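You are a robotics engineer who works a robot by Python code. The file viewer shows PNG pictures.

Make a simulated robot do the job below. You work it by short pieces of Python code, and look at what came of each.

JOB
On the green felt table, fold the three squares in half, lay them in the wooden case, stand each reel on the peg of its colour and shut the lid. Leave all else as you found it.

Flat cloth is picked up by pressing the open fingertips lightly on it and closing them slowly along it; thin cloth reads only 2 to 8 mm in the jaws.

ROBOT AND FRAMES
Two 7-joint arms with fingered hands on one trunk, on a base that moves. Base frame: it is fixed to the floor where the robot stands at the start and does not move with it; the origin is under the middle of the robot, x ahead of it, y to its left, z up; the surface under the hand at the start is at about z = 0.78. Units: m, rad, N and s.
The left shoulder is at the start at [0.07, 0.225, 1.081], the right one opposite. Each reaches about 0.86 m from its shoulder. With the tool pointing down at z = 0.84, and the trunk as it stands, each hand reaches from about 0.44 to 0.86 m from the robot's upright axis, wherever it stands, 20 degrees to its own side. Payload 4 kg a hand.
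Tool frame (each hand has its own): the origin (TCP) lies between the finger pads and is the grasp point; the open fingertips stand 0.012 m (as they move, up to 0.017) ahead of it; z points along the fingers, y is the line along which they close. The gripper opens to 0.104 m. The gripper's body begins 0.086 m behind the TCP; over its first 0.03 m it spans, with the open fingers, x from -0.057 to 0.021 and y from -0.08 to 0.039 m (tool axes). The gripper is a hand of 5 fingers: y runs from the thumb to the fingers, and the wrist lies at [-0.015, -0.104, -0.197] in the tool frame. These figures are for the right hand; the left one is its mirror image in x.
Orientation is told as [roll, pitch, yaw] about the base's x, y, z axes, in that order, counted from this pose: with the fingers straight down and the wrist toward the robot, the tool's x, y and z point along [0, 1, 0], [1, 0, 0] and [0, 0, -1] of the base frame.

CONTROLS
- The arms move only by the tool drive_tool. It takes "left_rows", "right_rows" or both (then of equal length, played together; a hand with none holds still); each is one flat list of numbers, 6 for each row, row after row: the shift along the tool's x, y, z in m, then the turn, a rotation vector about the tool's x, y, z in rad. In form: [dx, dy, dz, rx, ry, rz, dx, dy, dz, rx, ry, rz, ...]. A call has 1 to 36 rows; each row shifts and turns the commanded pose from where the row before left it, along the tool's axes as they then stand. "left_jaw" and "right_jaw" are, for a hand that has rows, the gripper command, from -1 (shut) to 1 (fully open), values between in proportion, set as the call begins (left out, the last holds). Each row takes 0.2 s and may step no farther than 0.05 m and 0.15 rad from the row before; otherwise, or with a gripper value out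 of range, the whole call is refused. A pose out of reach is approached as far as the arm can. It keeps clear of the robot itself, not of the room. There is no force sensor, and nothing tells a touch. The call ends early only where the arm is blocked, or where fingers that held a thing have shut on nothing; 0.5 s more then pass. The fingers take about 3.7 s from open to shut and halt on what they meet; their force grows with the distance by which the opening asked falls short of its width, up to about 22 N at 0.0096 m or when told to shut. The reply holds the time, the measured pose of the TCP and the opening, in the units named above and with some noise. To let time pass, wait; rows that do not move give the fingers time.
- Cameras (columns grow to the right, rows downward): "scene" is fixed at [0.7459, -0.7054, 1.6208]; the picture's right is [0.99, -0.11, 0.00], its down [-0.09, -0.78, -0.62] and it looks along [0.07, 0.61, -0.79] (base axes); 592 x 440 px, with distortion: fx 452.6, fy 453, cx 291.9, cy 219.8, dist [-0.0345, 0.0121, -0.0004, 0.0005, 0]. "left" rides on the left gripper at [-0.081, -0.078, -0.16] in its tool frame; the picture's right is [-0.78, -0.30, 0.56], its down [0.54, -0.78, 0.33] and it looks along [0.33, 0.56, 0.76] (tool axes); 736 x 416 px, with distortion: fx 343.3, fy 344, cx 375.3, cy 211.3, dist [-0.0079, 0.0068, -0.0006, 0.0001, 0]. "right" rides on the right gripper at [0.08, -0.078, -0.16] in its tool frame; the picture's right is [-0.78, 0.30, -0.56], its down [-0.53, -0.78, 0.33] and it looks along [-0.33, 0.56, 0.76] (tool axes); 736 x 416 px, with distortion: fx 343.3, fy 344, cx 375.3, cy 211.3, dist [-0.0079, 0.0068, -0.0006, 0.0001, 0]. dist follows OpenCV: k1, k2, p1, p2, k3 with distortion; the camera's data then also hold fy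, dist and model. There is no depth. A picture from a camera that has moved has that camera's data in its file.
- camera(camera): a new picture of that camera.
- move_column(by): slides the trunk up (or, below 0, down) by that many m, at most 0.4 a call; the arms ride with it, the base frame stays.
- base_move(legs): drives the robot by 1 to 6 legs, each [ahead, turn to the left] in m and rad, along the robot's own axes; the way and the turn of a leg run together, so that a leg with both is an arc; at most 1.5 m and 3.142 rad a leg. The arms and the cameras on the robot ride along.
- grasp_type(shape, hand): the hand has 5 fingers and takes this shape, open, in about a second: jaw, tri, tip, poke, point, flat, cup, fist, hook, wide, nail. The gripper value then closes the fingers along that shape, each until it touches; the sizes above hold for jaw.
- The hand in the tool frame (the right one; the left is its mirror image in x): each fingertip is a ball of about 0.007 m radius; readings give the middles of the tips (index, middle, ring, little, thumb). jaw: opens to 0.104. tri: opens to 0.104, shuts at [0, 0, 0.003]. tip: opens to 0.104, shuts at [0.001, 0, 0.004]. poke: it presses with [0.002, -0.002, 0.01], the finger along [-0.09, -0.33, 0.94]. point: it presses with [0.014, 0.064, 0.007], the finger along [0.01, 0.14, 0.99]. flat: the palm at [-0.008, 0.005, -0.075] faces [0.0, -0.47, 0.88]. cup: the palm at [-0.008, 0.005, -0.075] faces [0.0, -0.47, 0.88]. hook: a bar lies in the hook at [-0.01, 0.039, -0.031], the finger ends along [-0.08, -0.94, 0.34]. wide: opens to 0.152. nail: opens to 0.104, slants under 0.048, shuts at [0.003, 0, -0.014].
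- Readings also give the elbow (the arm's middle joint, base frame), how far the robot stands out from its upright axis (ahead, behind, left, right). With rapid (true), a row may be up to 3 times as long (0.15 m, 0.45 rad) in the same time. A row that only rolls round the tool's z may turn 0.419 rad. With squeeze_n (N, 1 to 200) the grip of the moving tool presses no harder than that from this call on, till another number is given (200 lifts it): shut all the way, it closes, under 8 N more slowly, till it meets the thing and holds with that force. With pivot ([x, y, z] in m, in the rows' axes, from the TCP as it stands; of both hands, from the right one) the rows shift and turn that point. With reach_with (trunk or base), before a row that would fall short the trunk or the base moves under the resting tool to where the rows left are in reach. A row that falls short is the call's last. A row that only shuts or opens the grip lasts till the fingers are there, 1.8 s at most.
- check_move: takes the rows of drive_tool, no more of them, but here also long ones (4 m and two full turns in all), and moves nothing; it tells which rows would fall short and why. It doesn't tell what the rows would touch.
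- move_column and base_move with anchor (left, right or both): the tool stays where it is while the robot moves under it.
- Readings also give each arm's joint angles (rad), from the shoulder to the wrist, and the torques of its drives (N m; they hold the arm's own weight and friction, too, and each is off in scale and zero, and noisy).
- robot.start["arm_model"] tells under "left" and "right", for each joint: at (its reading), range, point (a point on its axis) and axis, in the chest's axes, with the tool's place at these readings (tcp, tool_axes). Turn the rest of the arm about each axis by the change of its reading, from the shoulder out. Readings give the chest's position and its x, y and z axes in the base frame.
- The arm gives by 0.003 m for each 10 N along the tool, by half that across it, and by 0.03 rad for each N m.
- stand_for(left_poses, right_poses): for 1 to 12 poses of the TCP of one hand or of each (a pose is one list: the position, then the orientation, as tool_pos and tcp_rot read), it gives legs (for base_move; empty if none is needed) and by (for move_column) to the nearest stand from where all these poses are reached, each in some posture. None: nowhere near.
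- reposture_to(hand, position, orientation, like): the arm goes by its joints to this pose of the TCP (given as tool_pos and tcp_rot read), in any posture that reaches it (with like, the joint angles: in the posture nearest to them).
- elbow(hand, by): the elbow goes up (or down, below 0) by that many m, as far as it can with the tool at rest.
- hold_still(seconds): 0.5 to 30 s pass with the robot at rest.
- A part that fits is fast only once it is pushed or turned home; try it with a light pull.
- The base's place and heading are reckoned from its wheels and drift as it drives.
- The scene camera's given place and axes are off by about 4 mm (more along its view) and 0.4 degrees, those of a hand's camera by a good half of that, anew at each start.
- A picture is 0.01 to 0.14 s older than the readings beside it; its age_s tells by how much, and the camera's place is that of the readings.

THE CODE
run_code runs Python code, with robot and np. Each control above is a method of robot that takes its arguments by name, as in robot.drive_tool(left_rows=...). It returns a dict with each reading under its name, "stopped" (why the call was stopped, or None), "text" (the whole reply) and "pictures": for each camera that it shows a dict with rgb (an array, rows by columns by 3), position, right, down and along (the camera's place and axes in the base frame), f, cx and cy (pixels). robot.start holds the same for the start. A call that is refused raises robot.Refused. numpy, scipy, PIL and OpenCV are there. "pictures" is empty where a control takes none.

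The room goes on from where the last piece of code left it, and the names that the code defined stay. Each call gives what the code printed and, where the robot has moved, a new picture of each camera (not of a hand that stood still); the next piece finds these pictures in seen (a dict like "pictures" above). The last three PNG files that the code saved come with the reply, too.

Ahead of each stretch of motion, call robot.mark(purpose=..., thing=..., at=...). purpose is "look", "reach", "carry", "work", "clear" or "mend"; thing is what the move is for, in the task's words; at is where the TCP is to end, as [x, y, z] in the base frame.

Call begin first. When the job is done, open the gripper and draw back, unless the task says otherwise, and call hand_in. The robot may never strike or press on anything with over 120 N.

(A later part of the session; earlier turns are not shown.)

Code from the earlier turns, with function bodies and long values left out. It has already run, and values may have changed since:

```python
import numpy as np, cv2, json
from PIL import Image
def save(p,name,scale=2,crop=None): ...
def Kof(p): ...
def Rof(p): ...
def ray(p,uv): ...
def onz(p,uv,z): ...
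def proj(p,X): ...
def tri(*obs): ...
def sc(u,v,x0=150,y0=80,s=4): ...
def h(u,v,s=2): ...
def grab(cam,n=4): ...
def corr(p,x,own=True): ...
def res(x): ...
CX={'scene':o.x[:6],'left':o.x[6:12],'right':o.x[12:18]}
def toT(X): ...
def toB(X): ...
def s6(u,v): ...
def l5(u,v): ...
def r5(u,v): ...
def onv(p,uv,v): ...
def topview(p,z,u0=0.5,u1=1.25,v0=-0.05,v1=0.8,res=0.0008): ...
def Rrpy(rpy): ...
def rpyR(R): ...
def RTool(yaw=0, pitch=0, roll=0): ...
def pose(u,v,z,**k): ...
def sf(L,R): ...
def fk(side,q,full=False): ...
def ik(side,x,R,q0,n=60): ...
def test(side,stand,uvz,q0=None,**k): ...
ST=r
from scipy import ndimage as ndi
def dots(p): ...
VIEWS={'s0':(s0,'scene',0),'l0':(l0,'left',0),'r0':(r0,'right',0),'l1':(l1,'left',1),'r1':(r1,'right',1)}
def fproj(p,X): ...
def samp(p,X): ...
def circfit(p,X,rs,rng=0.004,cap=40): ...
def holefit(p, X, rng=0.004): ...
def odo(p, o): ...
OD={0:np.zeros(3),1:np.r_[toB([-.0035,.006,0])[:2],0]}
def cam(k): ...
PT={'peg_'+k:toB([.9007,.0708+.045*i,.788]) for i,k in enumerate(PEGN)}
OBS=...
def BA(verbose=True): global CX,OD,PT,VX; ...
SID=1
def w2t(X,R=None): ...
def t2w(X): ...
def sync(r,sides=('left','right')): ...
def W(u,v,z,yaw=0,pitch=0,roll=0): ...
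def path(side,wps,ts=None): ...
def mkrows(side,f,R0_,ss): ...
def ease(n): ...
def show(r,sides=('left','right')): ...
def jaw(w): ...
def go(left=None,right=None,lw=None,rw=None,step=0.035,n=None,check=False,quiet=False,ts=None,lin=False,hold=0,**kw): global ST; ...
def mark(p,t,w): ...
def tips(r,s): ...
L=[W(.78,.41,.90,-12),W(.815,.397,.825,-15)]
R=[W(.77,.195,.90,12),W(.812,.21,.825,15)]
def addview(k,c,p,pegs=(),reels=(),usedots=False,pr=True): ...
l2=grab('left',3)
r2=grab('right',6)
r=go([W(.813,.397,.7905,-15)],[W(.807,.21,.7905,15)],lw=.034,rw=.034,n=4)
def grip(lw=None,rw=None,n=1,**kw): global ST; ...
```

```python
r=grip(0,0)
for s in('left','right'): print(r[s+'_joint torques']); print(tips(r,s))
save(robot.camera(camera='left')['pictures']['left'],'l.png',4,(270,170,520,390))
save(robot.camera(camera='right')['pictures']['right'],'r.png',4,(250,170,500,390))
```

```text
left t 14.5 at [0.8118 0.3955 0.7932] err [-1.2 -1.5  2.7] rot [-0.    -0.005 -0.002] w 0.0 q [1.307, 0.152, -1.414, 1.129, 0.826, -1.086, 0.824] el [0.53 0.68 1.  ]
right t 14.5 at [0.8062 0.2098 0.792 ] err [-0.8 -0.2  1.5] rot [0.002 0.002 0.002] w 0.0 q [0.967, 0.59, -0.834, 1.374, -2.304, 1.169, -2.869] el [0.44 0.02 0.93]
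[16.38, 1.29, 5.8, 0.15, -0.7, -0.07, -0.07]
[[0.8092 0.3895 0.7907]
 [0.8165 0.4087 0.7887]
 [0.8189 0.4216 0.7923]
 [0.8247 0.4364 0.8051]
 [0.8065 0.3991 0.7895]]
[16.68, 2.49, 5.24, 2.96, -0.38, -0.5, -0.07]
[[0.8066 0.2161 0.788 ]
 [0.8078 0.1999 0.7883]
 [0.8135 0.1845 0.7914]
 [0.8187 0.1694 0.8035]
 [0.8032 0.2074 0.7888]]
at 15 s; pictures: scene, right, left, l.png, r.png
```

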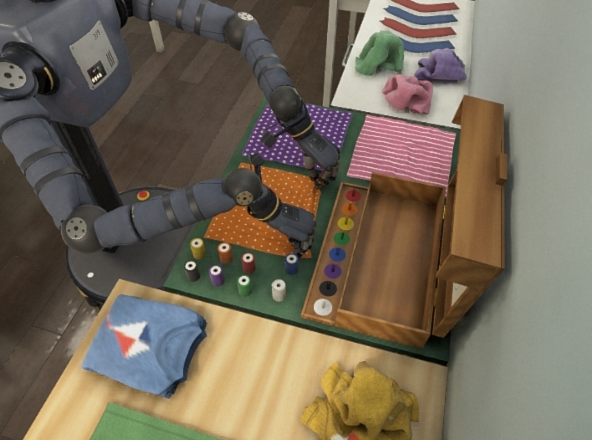

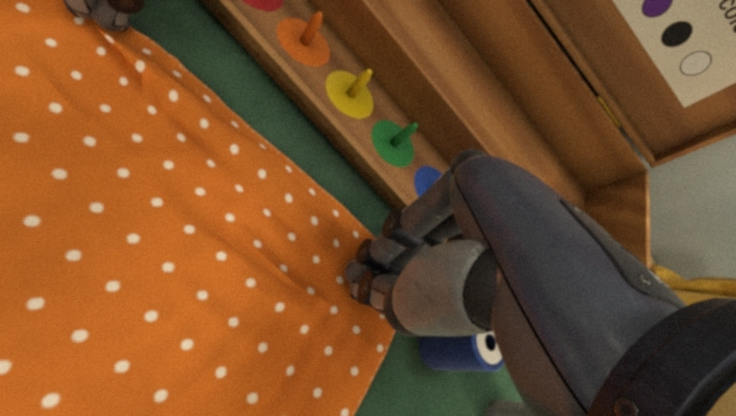

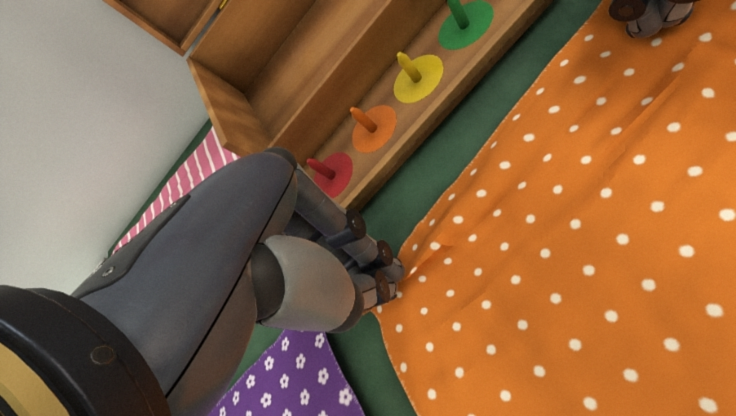

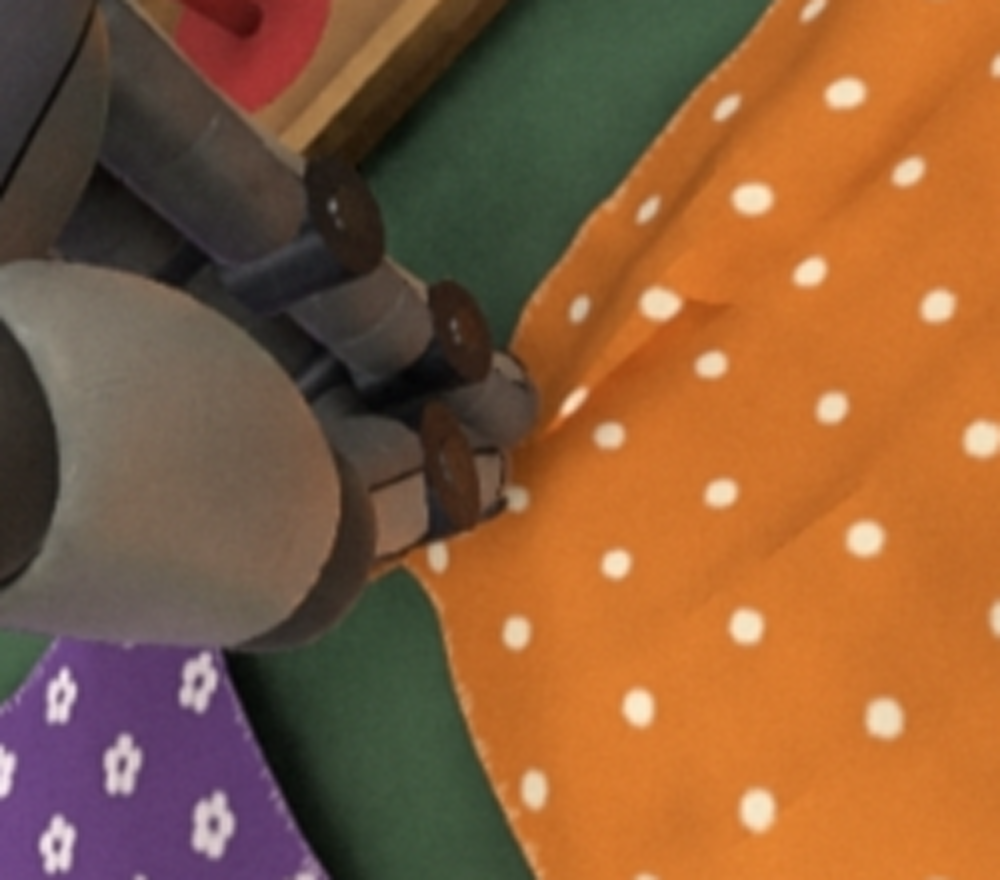

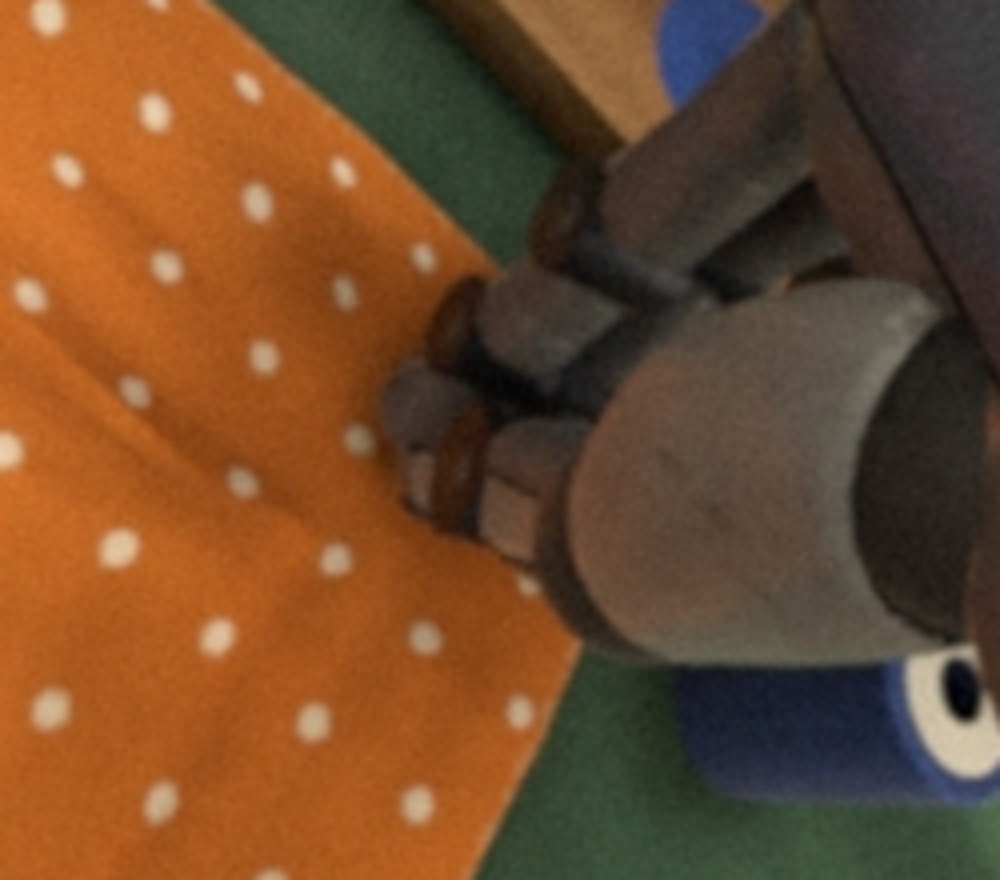

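```python
mark('work','orange square',W(.61,.21,.80,15))
r=go([W(.808,.397,.808,-15),W(.79,.397,.84,-15)],[W(.802,.21,.808,15),W(.785,.21,.84,15)],step=.018)
for s in('left','right'): print(np.array(r[s+'_fingertips']))
save(robot.camera(camera='scene')['pictures']['scene'],'s.png',5,(180,120,400,310))
```

```text
left t 16.0 at [0.7901 0.3979 0.8399] err [ 0.1  0.9 -0.1] rot [ 0.001 -0.003  0.002] w 0.0 q [1.377, 0.209, -1.405, 1.292, 0.864, -1.203, 0.885] el [0.53 0.69 1.02]
right t 16.0 at [0.7847 0.2104 0.8399] err [-0.3  0.4 -0.1] rot [0.002 0.003 0.002] w 0.0 q [0.993, 0.641, -0.792, 1.52, -2.279, 1.299, -2.813] el [0.44 0.01 0.94]
[[-0.0065 -0.0027  0.0032]
 [ 0.0138  0.0018  0.0046]
 [ 0.0271  0.      0.001 ]
 [ 0.0429  0.0018 -0.0118]
 [ 0.0029 -0.0007  0.0005]]
[[ 0.0062  0.0028  0.0039]
 [-0.0114  0.002   0.0032]
 [-0.0274  0.0029  0.0014]
 [-0.0432  0.0054 -0.0115]
 [-0.0015 -0.0058  0.0025]]
at 16 s; pictures: scene, right, left, s.png
```

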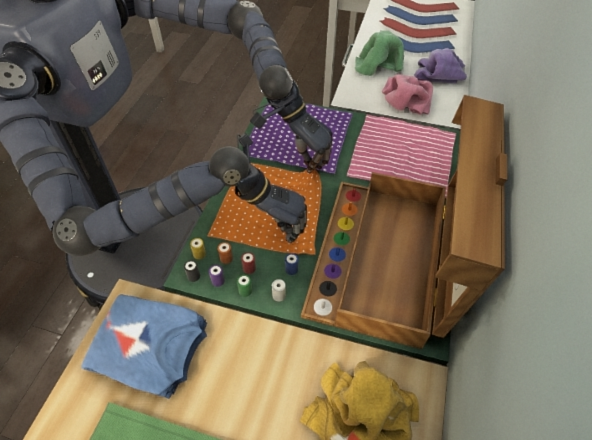

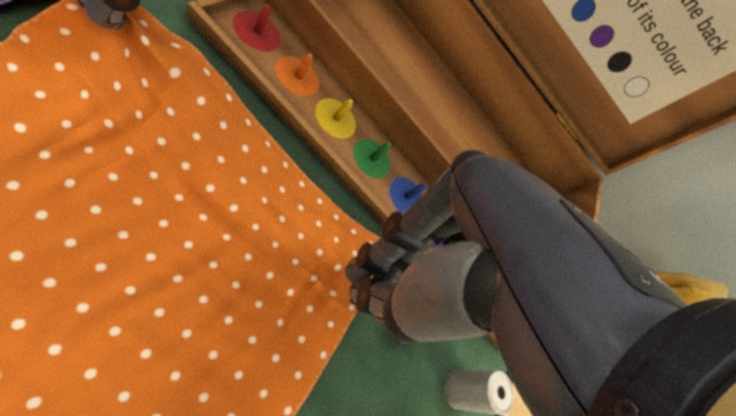

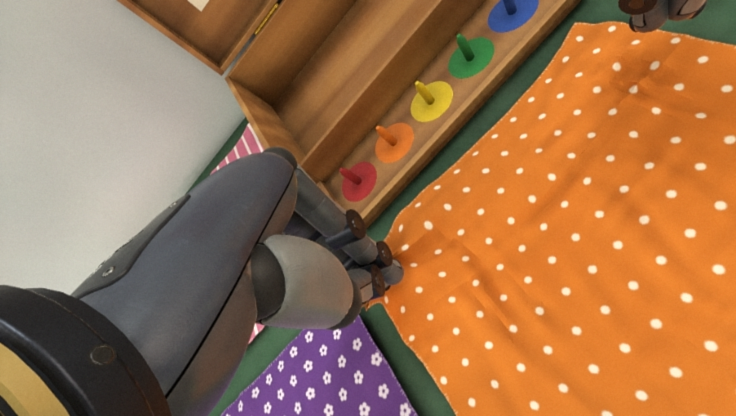

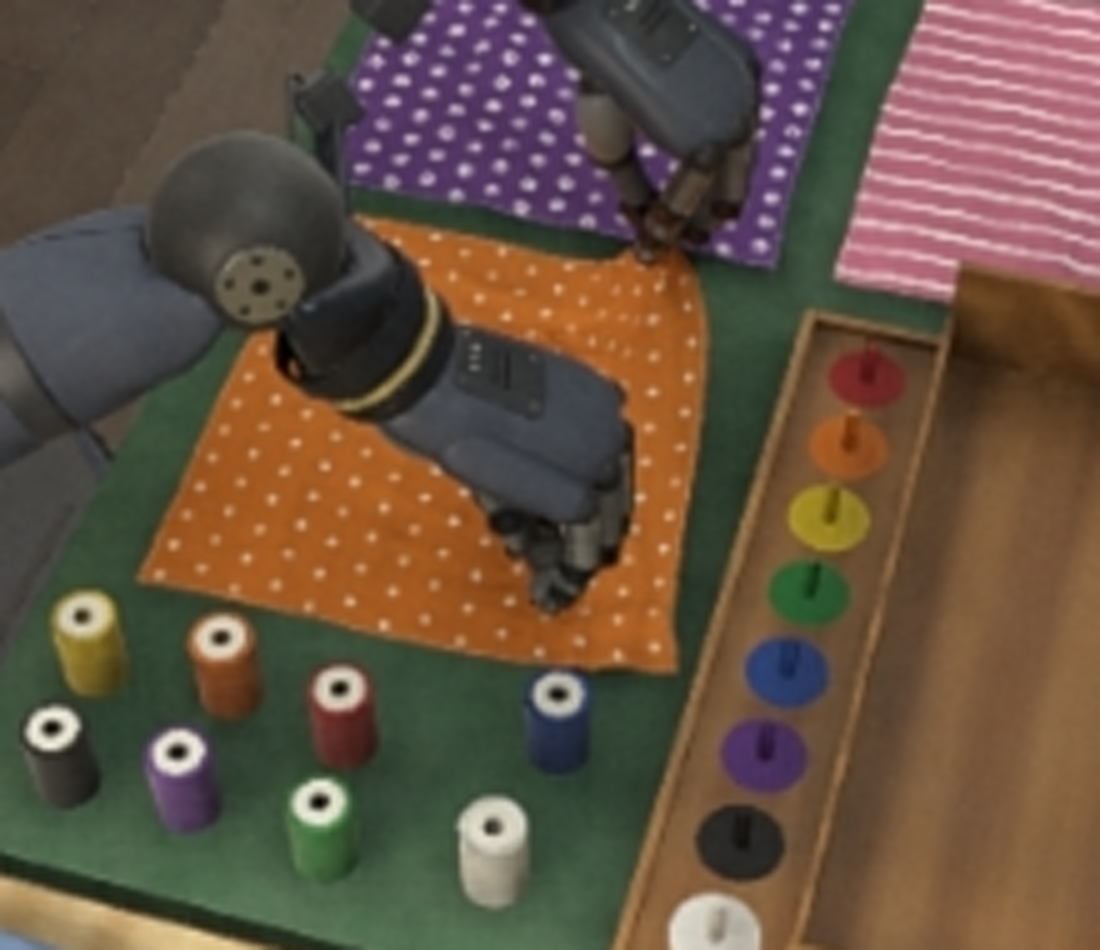

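```python
def C(c,n=2): return odo(corr(grab(c,n),CX[c]),np.zeros(3) if c=='scene' else OD[SID])
a=topview(C('scene'),.783,.55,.9,.1,.5,.0006); b=topview(C('left'),.783,.55,.9,.1,.5,.0006)
Image.fromarray(np.hstack([a,b])).save('top.png')
```

```text
at 18 s; pictures: top.png
```

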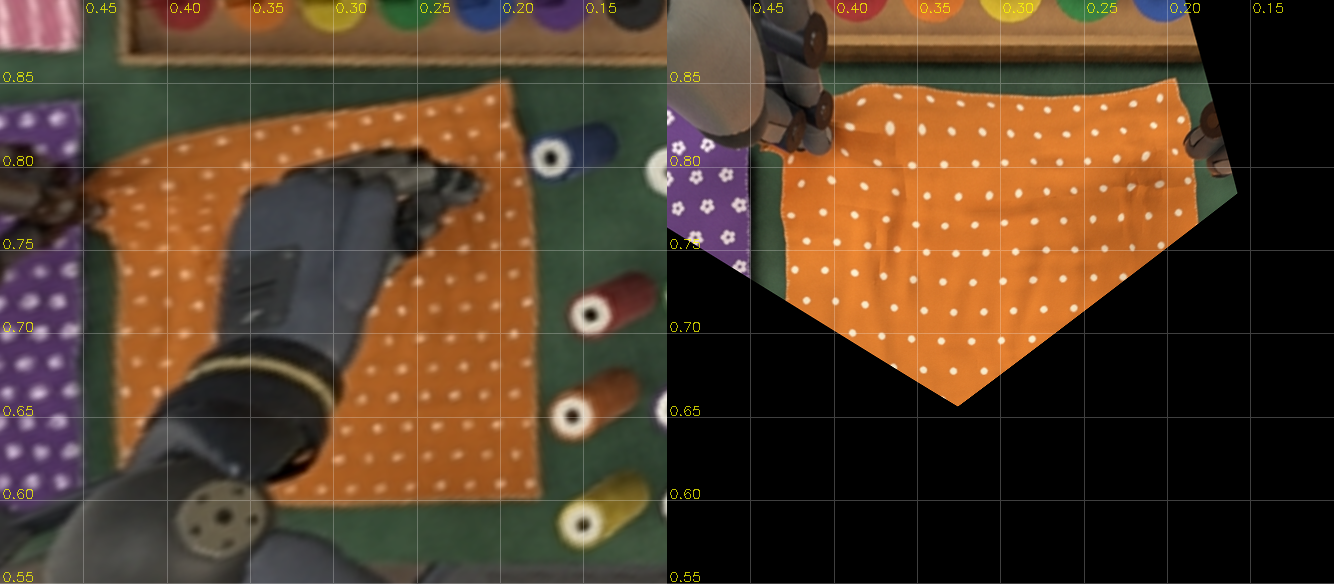

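```python
mark('mend','orange square',W(.803,.222,.7885,15))
r=go(right=[W(.80,.22,.815,15),W(.803,.222,.803,15)],rw=.046,n=7)
r=go(right=[W(.803,.222,.7885,15,-.7)],n=3)
print(tips(r,'right'))
a=robot.camera(camera='right')['pictures']['right']['rgb']
r=grip(rw=0)
print(np.array(r['right_fingertips']))
b=robot.camera(camera='right')['pictures']['right']['rgb']
save(np.hstack([a[170:390,250:500],b[170:390,250:500]]),'r.png',3)
```

```text
right t 20.4 at [0.8031 0.2221 0.8028] err [ 0.1  0.1 -0.2] rot [0.002 0.003 0.004] w 0.0451 q [0.977, 0.579, -0.834, 1.408, -2.318, 1.208, -2.836] el [0.45 0.03 0.93]
right t 21.4 at [0.8037 0.222  0.7919] err [ 0.7 -0.   3.4] rot [ 0.001 -0.01   0.002] w 0.0462 q [0.965, 0.576, -0.843, 1.393, -2.325, 1.182, -2.838] el [0.44 0.03 0.93]
[[0.8316 0.2351 0.788 ]
 [0.8343 0.2195 0.7881]
 [0.8414 0.2034 0.7918]
 [0.8462 0.1898 0.8037]
 [0.7737 0.2136 0.789 ]]
right t 24.1 at [0.8035 0.2217 0.7913] err [ 0.5 -0.3  2.8] rot [-0.    -0.003  0.002] w 0.0005 q [0.967, 0.574, -0.845, 1.388, -2.323, 1.185, -2.84] el [0.44 0.03 0.93]
[[ 0.0061  0.0103  0.0034]
 [-0.01    0.002   0.0027]
 [-0.0265  0.0036 -0.0002]
 [-0.0428  0.0054 -0.012 ]
 [ 0.0025  0.0004  0.0002]]
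at 24 s; pictures: scene, right, r.png
```

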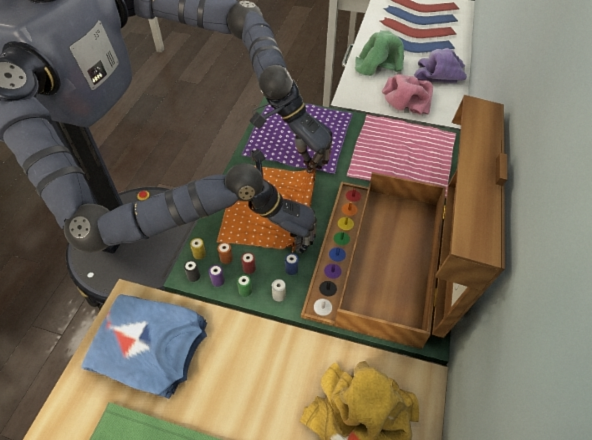

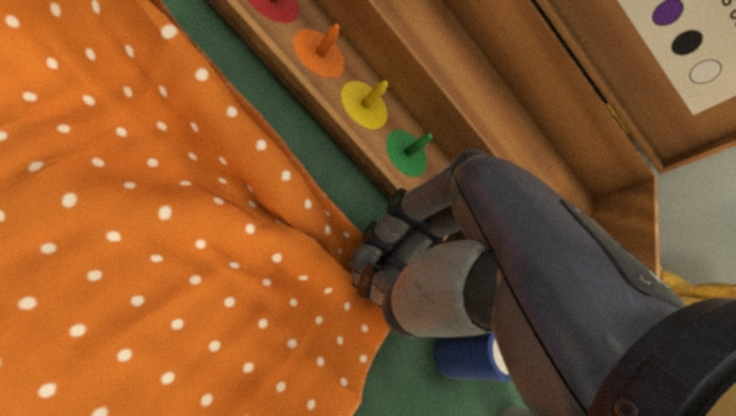

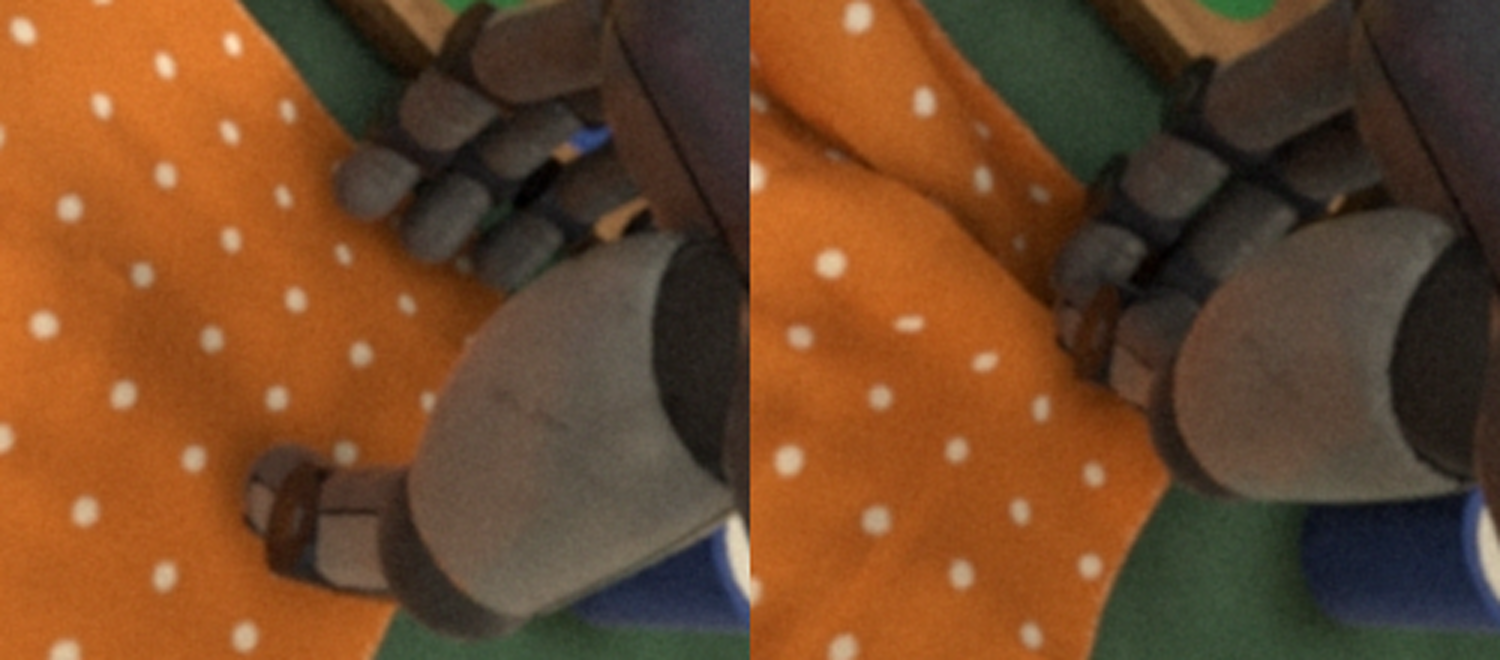

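```python
mark('work','orange square',W(.64,.215,.80,15))
r=go(right=[W(.80,.22,.81,15),W(.785,.215,.84,15)],step=.018)
a=topview(C('scene'),.783,.55,.9,.1,.5,.0006); b=topview(C('left'),.783,.55,.9,.1,.5,.0006)
Image.fromarray(np.hstack([a,b])).save('top.png')
print(np.array(r['right_fingertips']))
```

```text
right t 25.6 at [0.7846 0.2149 0.8396] err [-0.4 -0.1 -0.4] rot [0.    0.    0.004] w 0.0 q [0.997, 0.635, -0.799, 1.524, -2.286, 1.3, -2.805] el [0.44 0.01 0.94]
[[ 0.0072  0.0107  0.0029]
 [-0.0105 -0.001   0.0017]
 [-0.0265  0.0036 -0.0002]
 [-0.0428  0.0054 -0.012 ]
 [ 0.0019  0.003  -0.0002]]
at 26 s; pictures: scene, right, top.png
```

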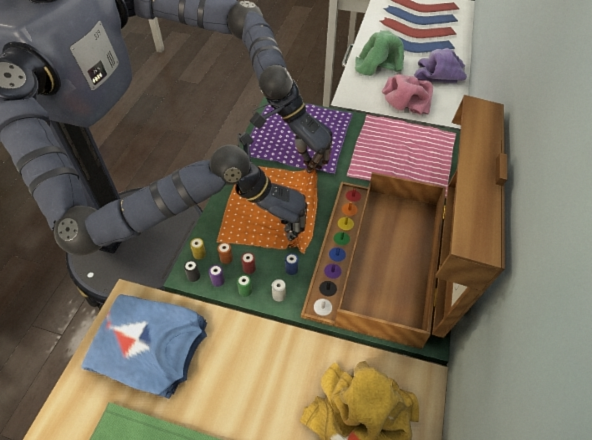

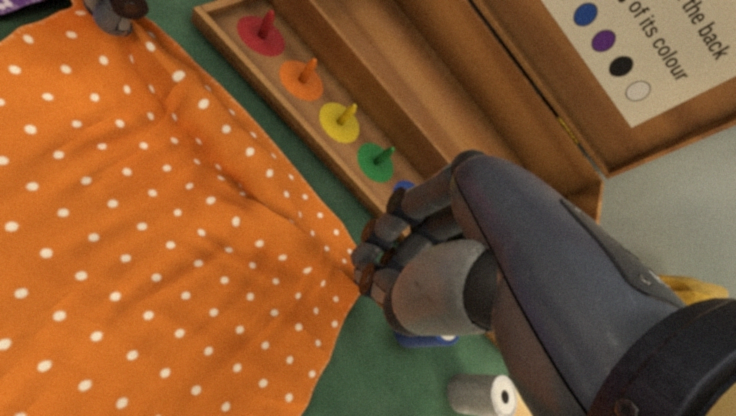

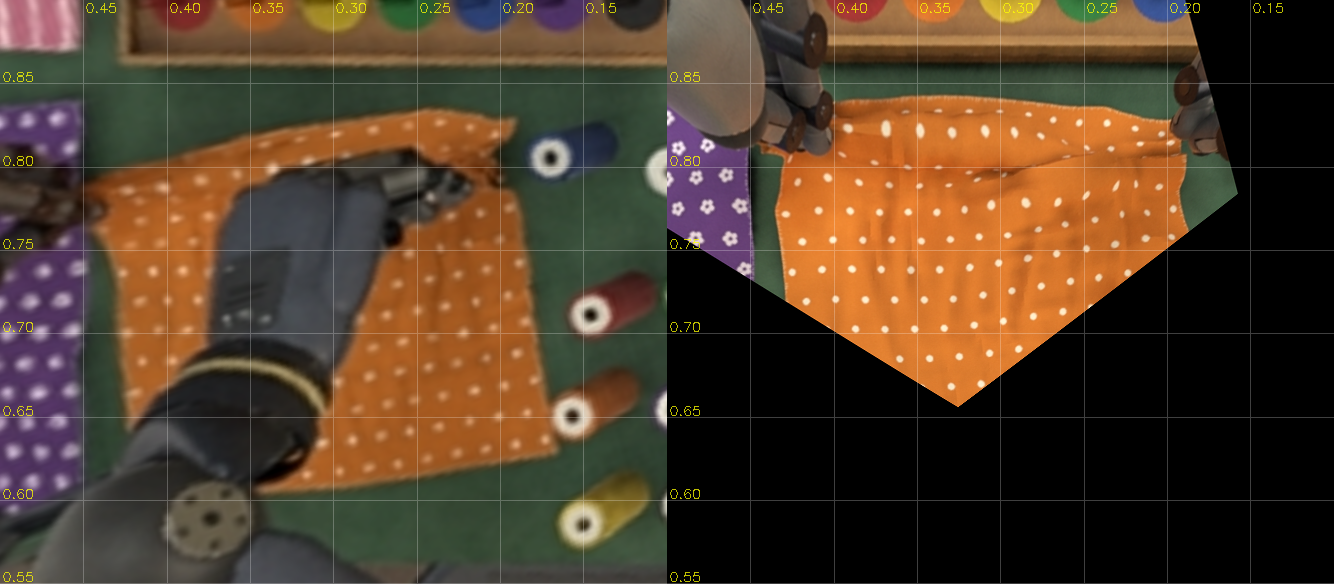

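```python
L=[W(.745,.398,.862,-12,8),W(.70,.397,.856,-10,16),W(.665,.395,.83,-8,24)]; R=[W(.76,.213,.855,15,8),W(.73,.21,.85,15,16),W(.70,.207,.828,15,24)]
r=go(L,R,check=True)
if 'every row' in r['text']:
    r=go(L,R,step=.022)
    a=topview(C('scene'),.783,.55,.9,.1,.5,.0006); b=topview(C('left'),.783,.55,.9,.1,.5,.0006)
    Image.fromarray(np.hstack([a,b])).save('top.png')
```

```text
5 rows: every row is in reach
left fingertips at the last pose, as now bent (base frame): [[0.764, 0.096, 0.826], [0.777, 0.11, 0.826], [0.782, 0.123, 0.829], [0.787, 0.139, 0.842], [0.769, 0.103, 0.829]]
right fingertips at the last pose, as now bent (base frame): [[0.739, -0.081, 0.83], [0.726, -0.098, 0.826], [0.726, -0.114, 0.829], [0.721, -0.129, 0.841], [0.73, -0.085, 0.829]]
left t 27.8 at [0.6649 0.3953 0.8297] err [-0.1  0.3 -0.3] rot [-0.001 -0.002 -0.002] w 0.0 q [1.225, 0.347, -1.599, 1.998, 0.15, -1.534, 1.546] el [0.51 0.74 0.97]
right t 27.8 at [0.6996 0.2073 0.8283] err [-0.4  0.3  0.3] rot [0.005 0.003 0.001] w 0.0 q [0.503, 0.953, -0.651, 2.082, -2.677, 0.88, -2.442] el [ 0.31 -0.06  0.91]
at 28 s; pictures: scene, right, left, top.png
```

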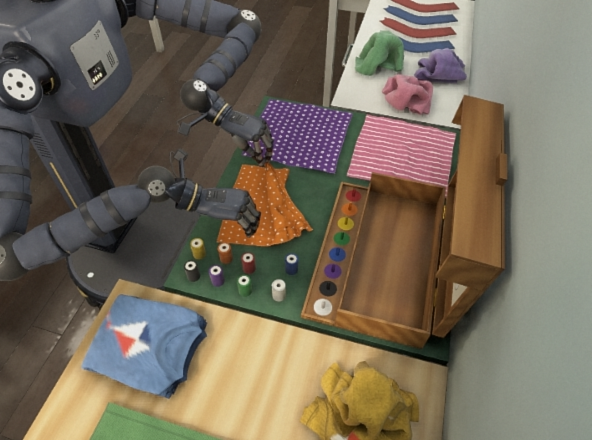

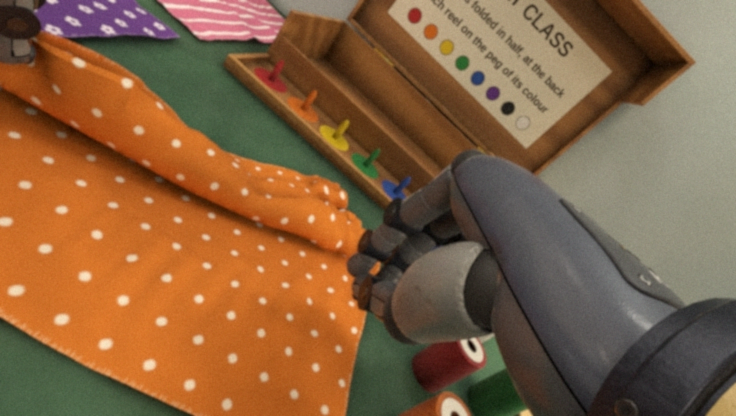

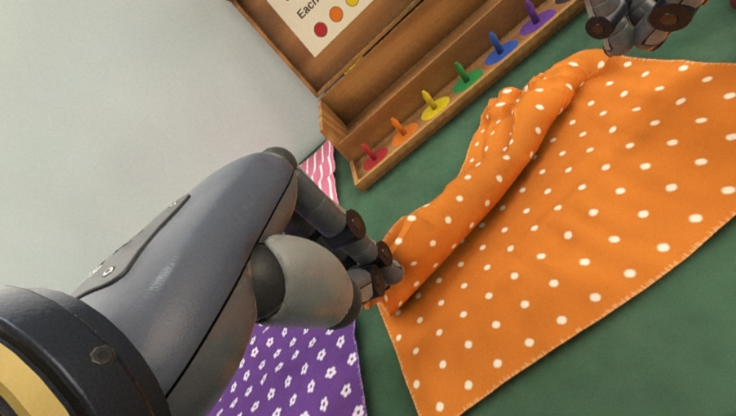

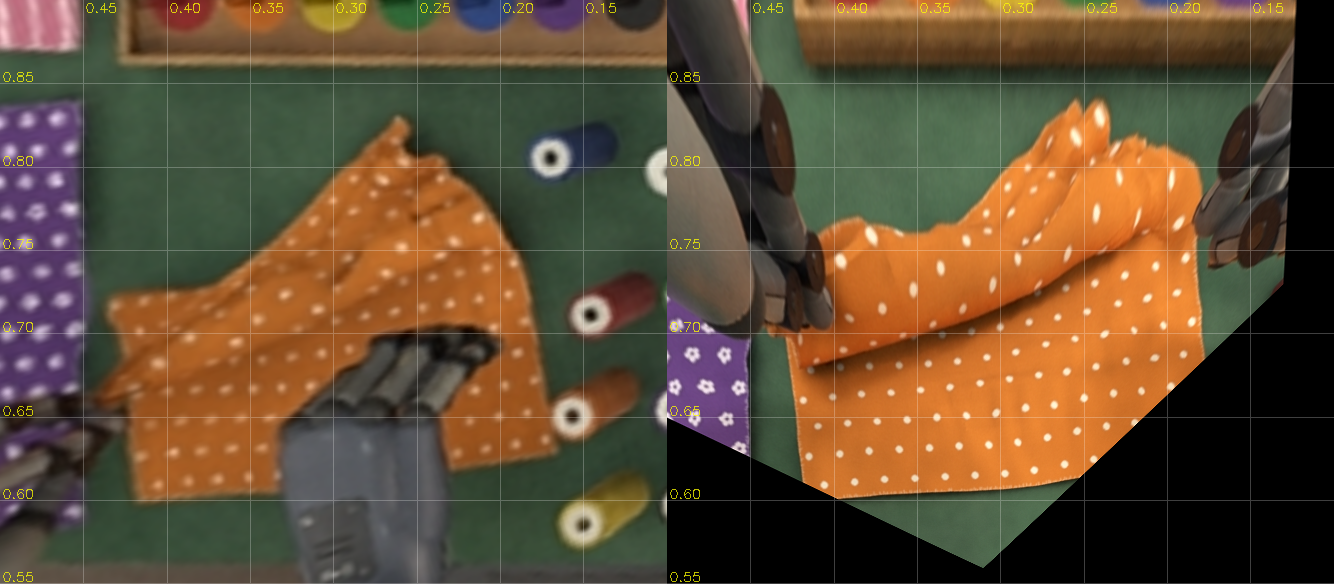

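```python
lc=C('left',3); rc=C('right',6); scn=C('scene',4)
save(lc,'l.png',5,(370,20,650,320)); save(rc,'r.png',4,(0,20,400,300)); save(scn,'s.png',8,(200,140,340,270))
```

```text
at 28 s; pictures: l.png, r.png, s.png
```

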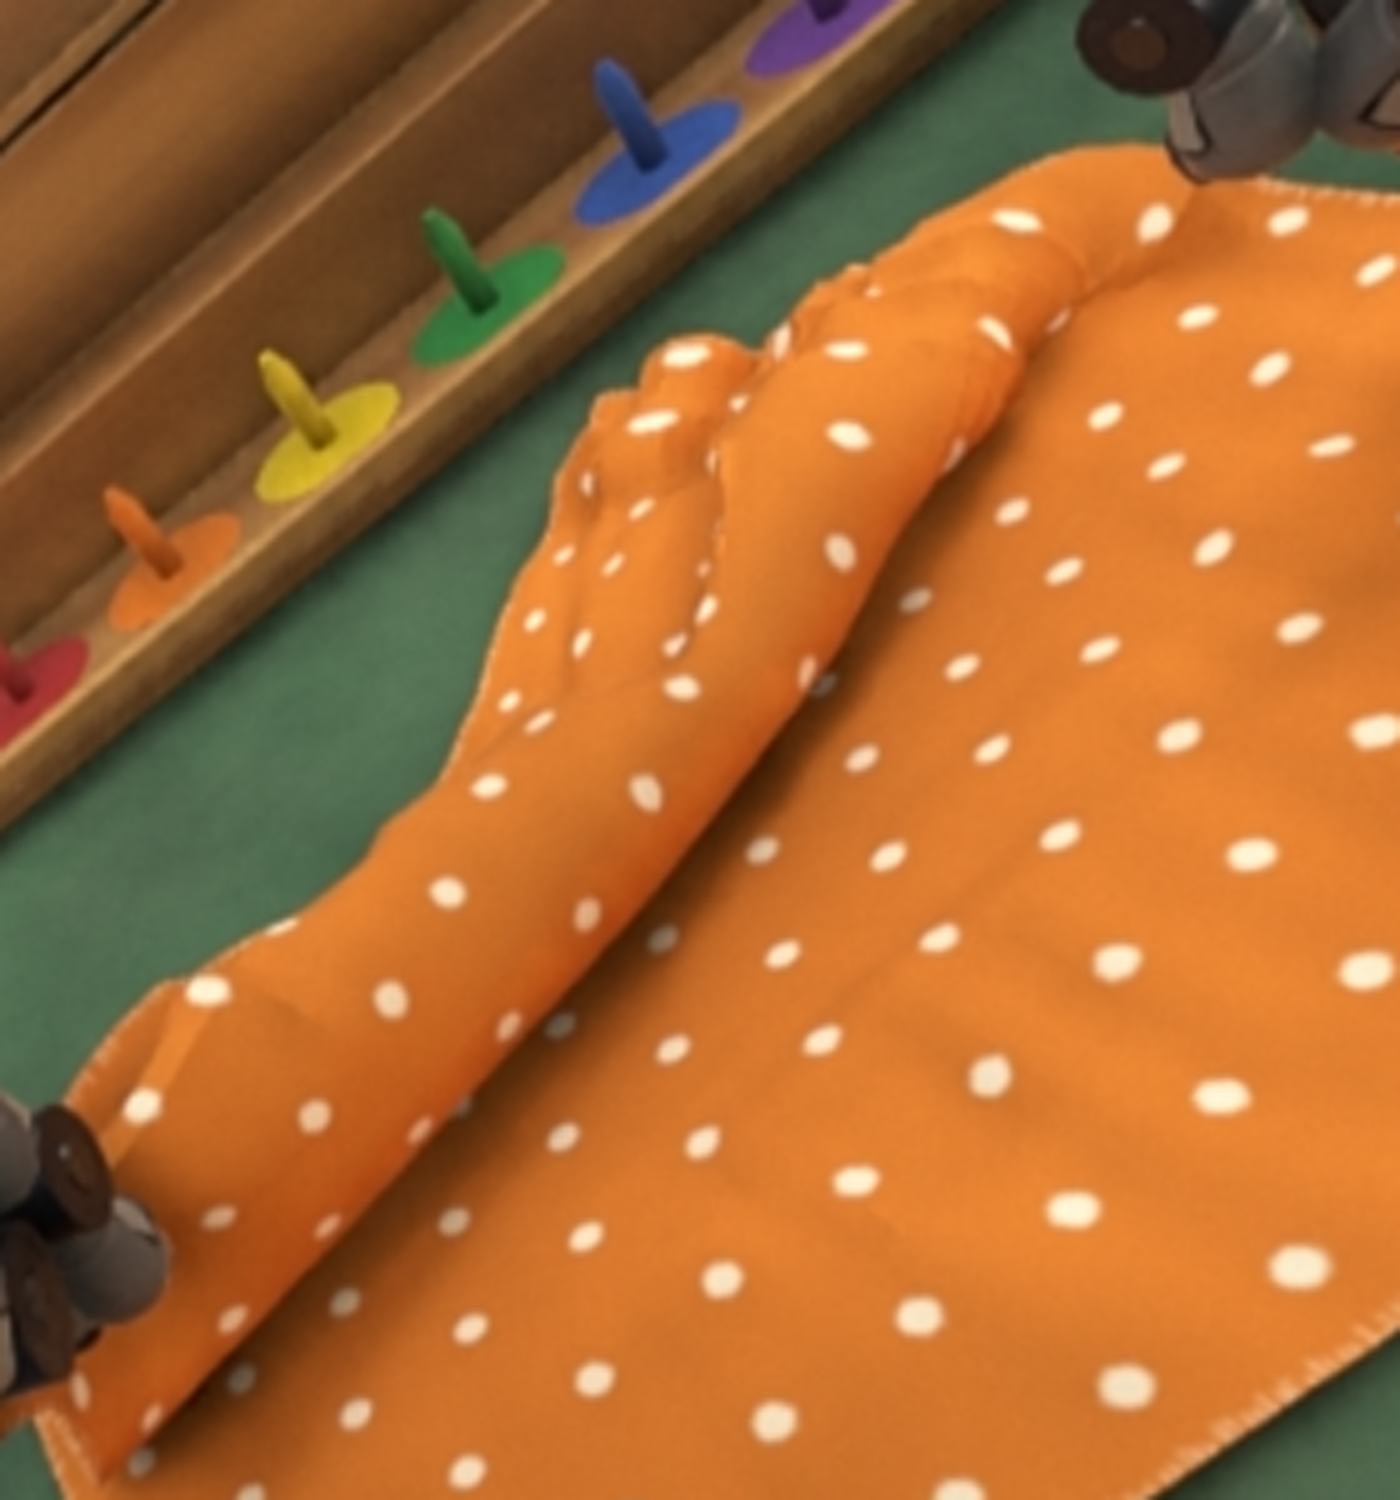

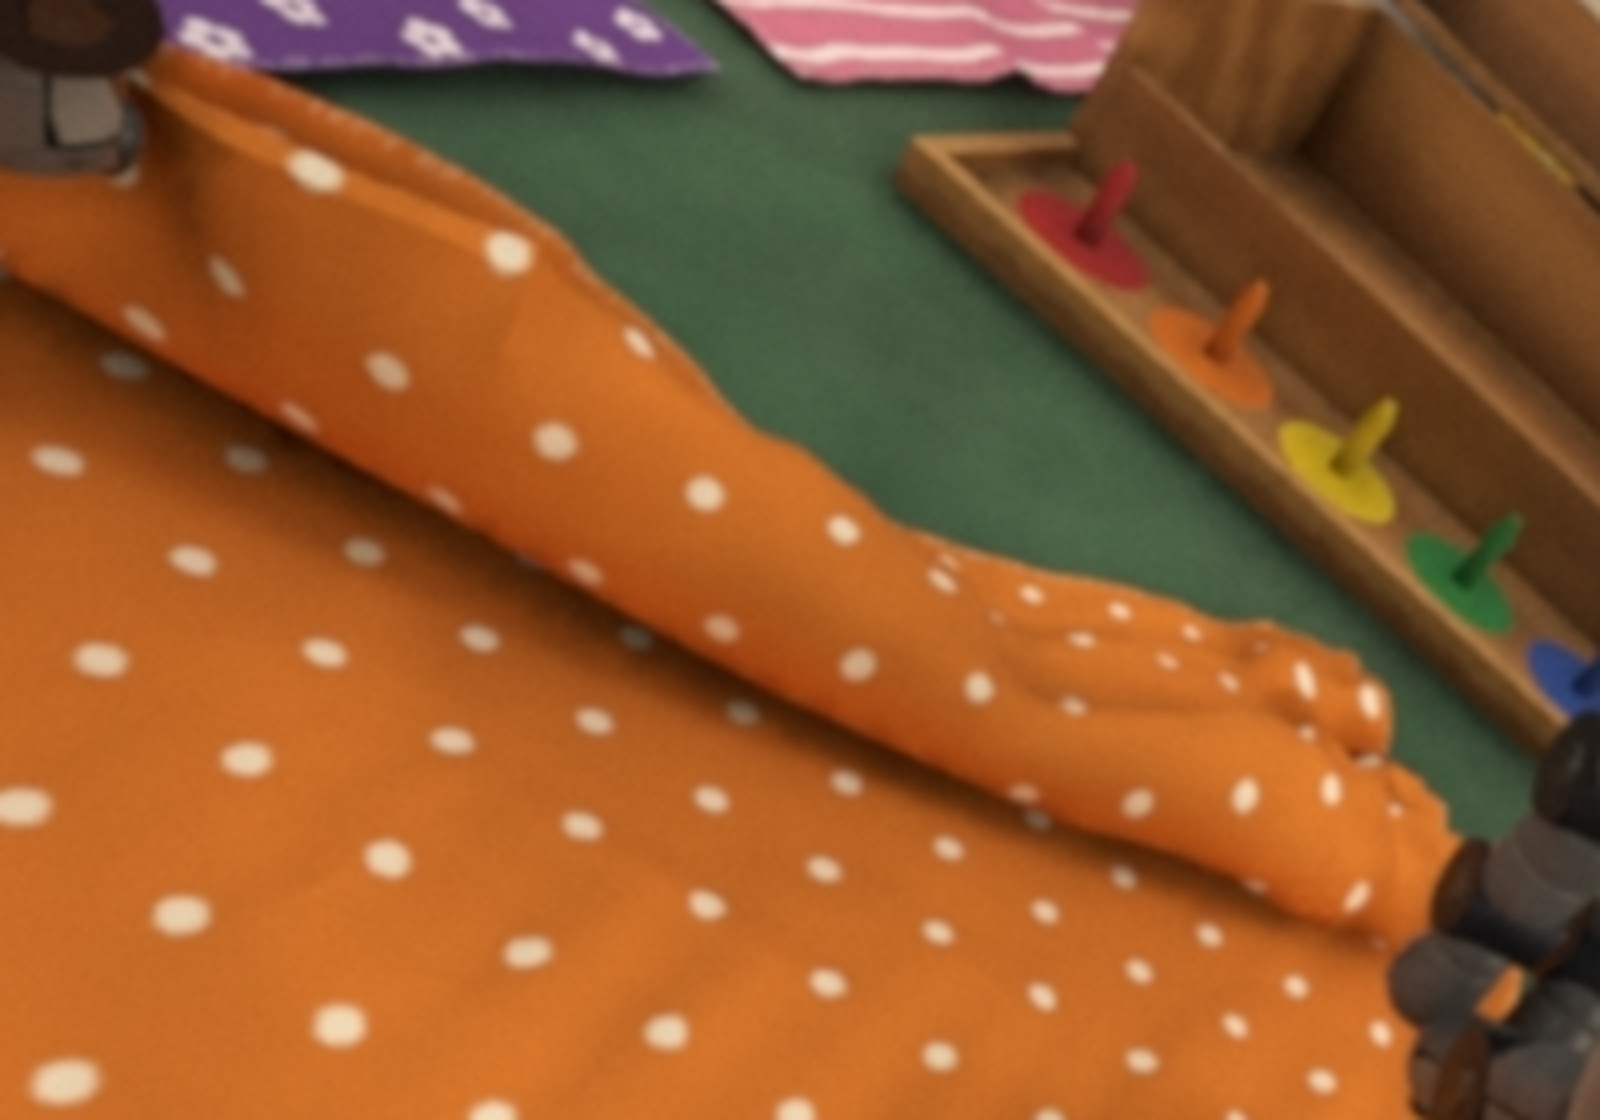

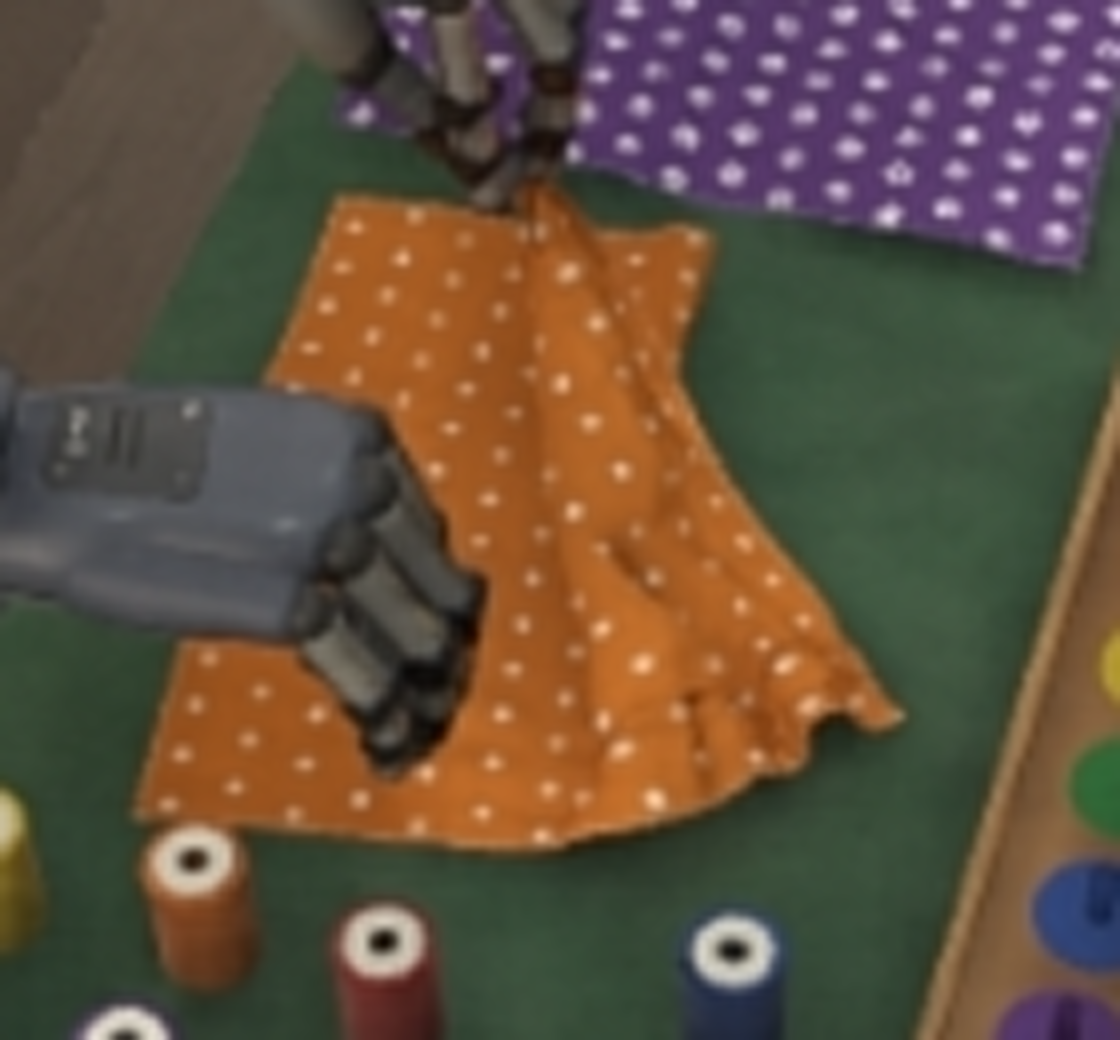

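```python
fl=lambda u,v:(lc,sc(u,v,370,20,5)); fr=lambda u,v:(rc,sc(u,v,0,20,4)); fs=lambda u,v:(scn,sc(u,v,200,140,8))
for n,o in {'A':[fl(686,356),fr(1369,699),fs(812,713)],'B':[fl(652,421),fr(1303,680),fs(787,662)],'C':[fl(848,349),fr(1330,790),fs(679,713)],'D':[fl(849,435),fr(1245,796),fs(642,663)],'E':[fl(682,687),fr(979,688),fs(620,470)]}.items():
    X,e=tri(*o); print(n,toT(X),e)
print(toT(onz(*fs(903,715),.783)))
```

```text
A [0.807  0.2476 0.7949] [array([-0.3, -0.1]), array([0.1, 1.2]), array([ 0.2, -0.3])]
B [0.7949 0.2613 0.7957] [array([-0.6, -0. ]), array([-0.1, -0.1]), array([-0.2,  0.2])]
C [0.7704 0.239  0.7954] [array([-0.9,  2.4]), array([3.1, 3.5]), array([ 0.5, -1.1])]
D [0.7538 0.2514 0.7943] [array([-2.5,  2.3]), array([2.7, 1.8]), array([-0.2, -0.2])]
E [0.7254 0.2995 0.8018] [array([-10.5,   0.5]), array([-0.8, -8.7]), array([-3. ,  4.1])]
[0.8303 0.2621 0.783 ]
at 28 s; pictures: none, as the robot has not moved
```

```python
for yw in (40,30,20):
    R=[W(.76,.235,.85,(15+yw)/2,10),W(.797,.256,.82,yw),W(.80,.258,.789,yw)]
    go(right=R,check=True)
```

```text
9 rows: right hand would fall short: row 6, 7 (row 6: joint 7 at its end (1 is at the shoulder); short by 0.009 m and 0.052 rad; another posture of the arm reaches the last pose; with reach_with the robot looks for a place from which the rows are in reach)
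right fingertips at the last pose, as now bent (base frame): [[0.843, -0.071, 0.785], [0.846, -0.089, 0.785], [0.85, -0.103, 0.789], [0.857, -0.118, 0.801], [0.836, -0.081, 0.787]]
7 rows: every row is in reach
right fingertips at the last pose, as now bent (base frame): [[0.844, -0.072, 0.785], [0.843, -0.09, 0.785], [0.845, -0.105, 0.789], [0.849, -0.121, 0.801], [0.835, -0.08, 0.787]]
6 rows: every row is in reach
right fingertips at the last pose, as now bent (base frame): [[0.845, -0.073, 0.785], [0.841, -0.091, 0.785], [0.841, -0.106, 0.789], [0.842, -0.122, 0.801], [0.835, -0.079, 0.787]]
at 28 s; pictures: scene
```

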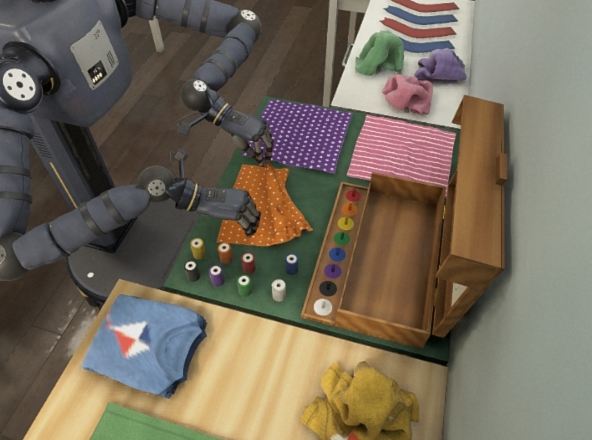

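```python
mark('mend','orange square',W(.799,.258,.790,28))
r=go(right=[W(.76,.235,.848,22,10),W(.796,.256,.82,28),W(.799,.258,.790,28)],rw=.034,step=.02)
a=robot.camera(camera='left')['pictures']['left']['rgb']; a2=robot.camera(camera='right')['pictures']['right']['rgb']
r=grip(rw=0,squeeze_n=7)
print(np.array(r['right_fingertips']))
b=robot.camera(camera='left')['pictures']['left']['rgb']; b2=robot.camera(camera='right')['pictures']['right']['rgb']
save(np.vstack([np.hstack([a[0:170,420:620],b[0:170,420:620]]),np.hstack([a2[200:370,260:460],b2[200:370,260:460]])]),'r.png',4)
```

```text
right t 30.1 at [0.7992 0.258  0.7919] err [ 0.2 -0.   1.9] rot [ 0.004  0.003 -0.003] w 0.0352 q [1.058, 0.579, -0.997, 1.358, -2.126, 1.089, -3.009] el [0.46 0.03 0.95]
right t 32.3 at [0.7985 0.258  0.7927] err [-0.5 -0.   2.7] rot [ 0.004  0.003 -0.003] w 0.0 q [1.058, 0.581, -0.997, 1.36, -2.126, 1.091, -3.007] el [0.46 0.03 0.95]
[[ 0.0055  0.0024  0.0035]
 [-0.0108  0.0025  0.0037]
 [-0.028  -0.0013  0.0007]
 [-0.0432  0.0023 -0.0117]
 [-0.0015 -0.0097  0.0036]]
at 33 s; pictures: scene, right, r.png
```

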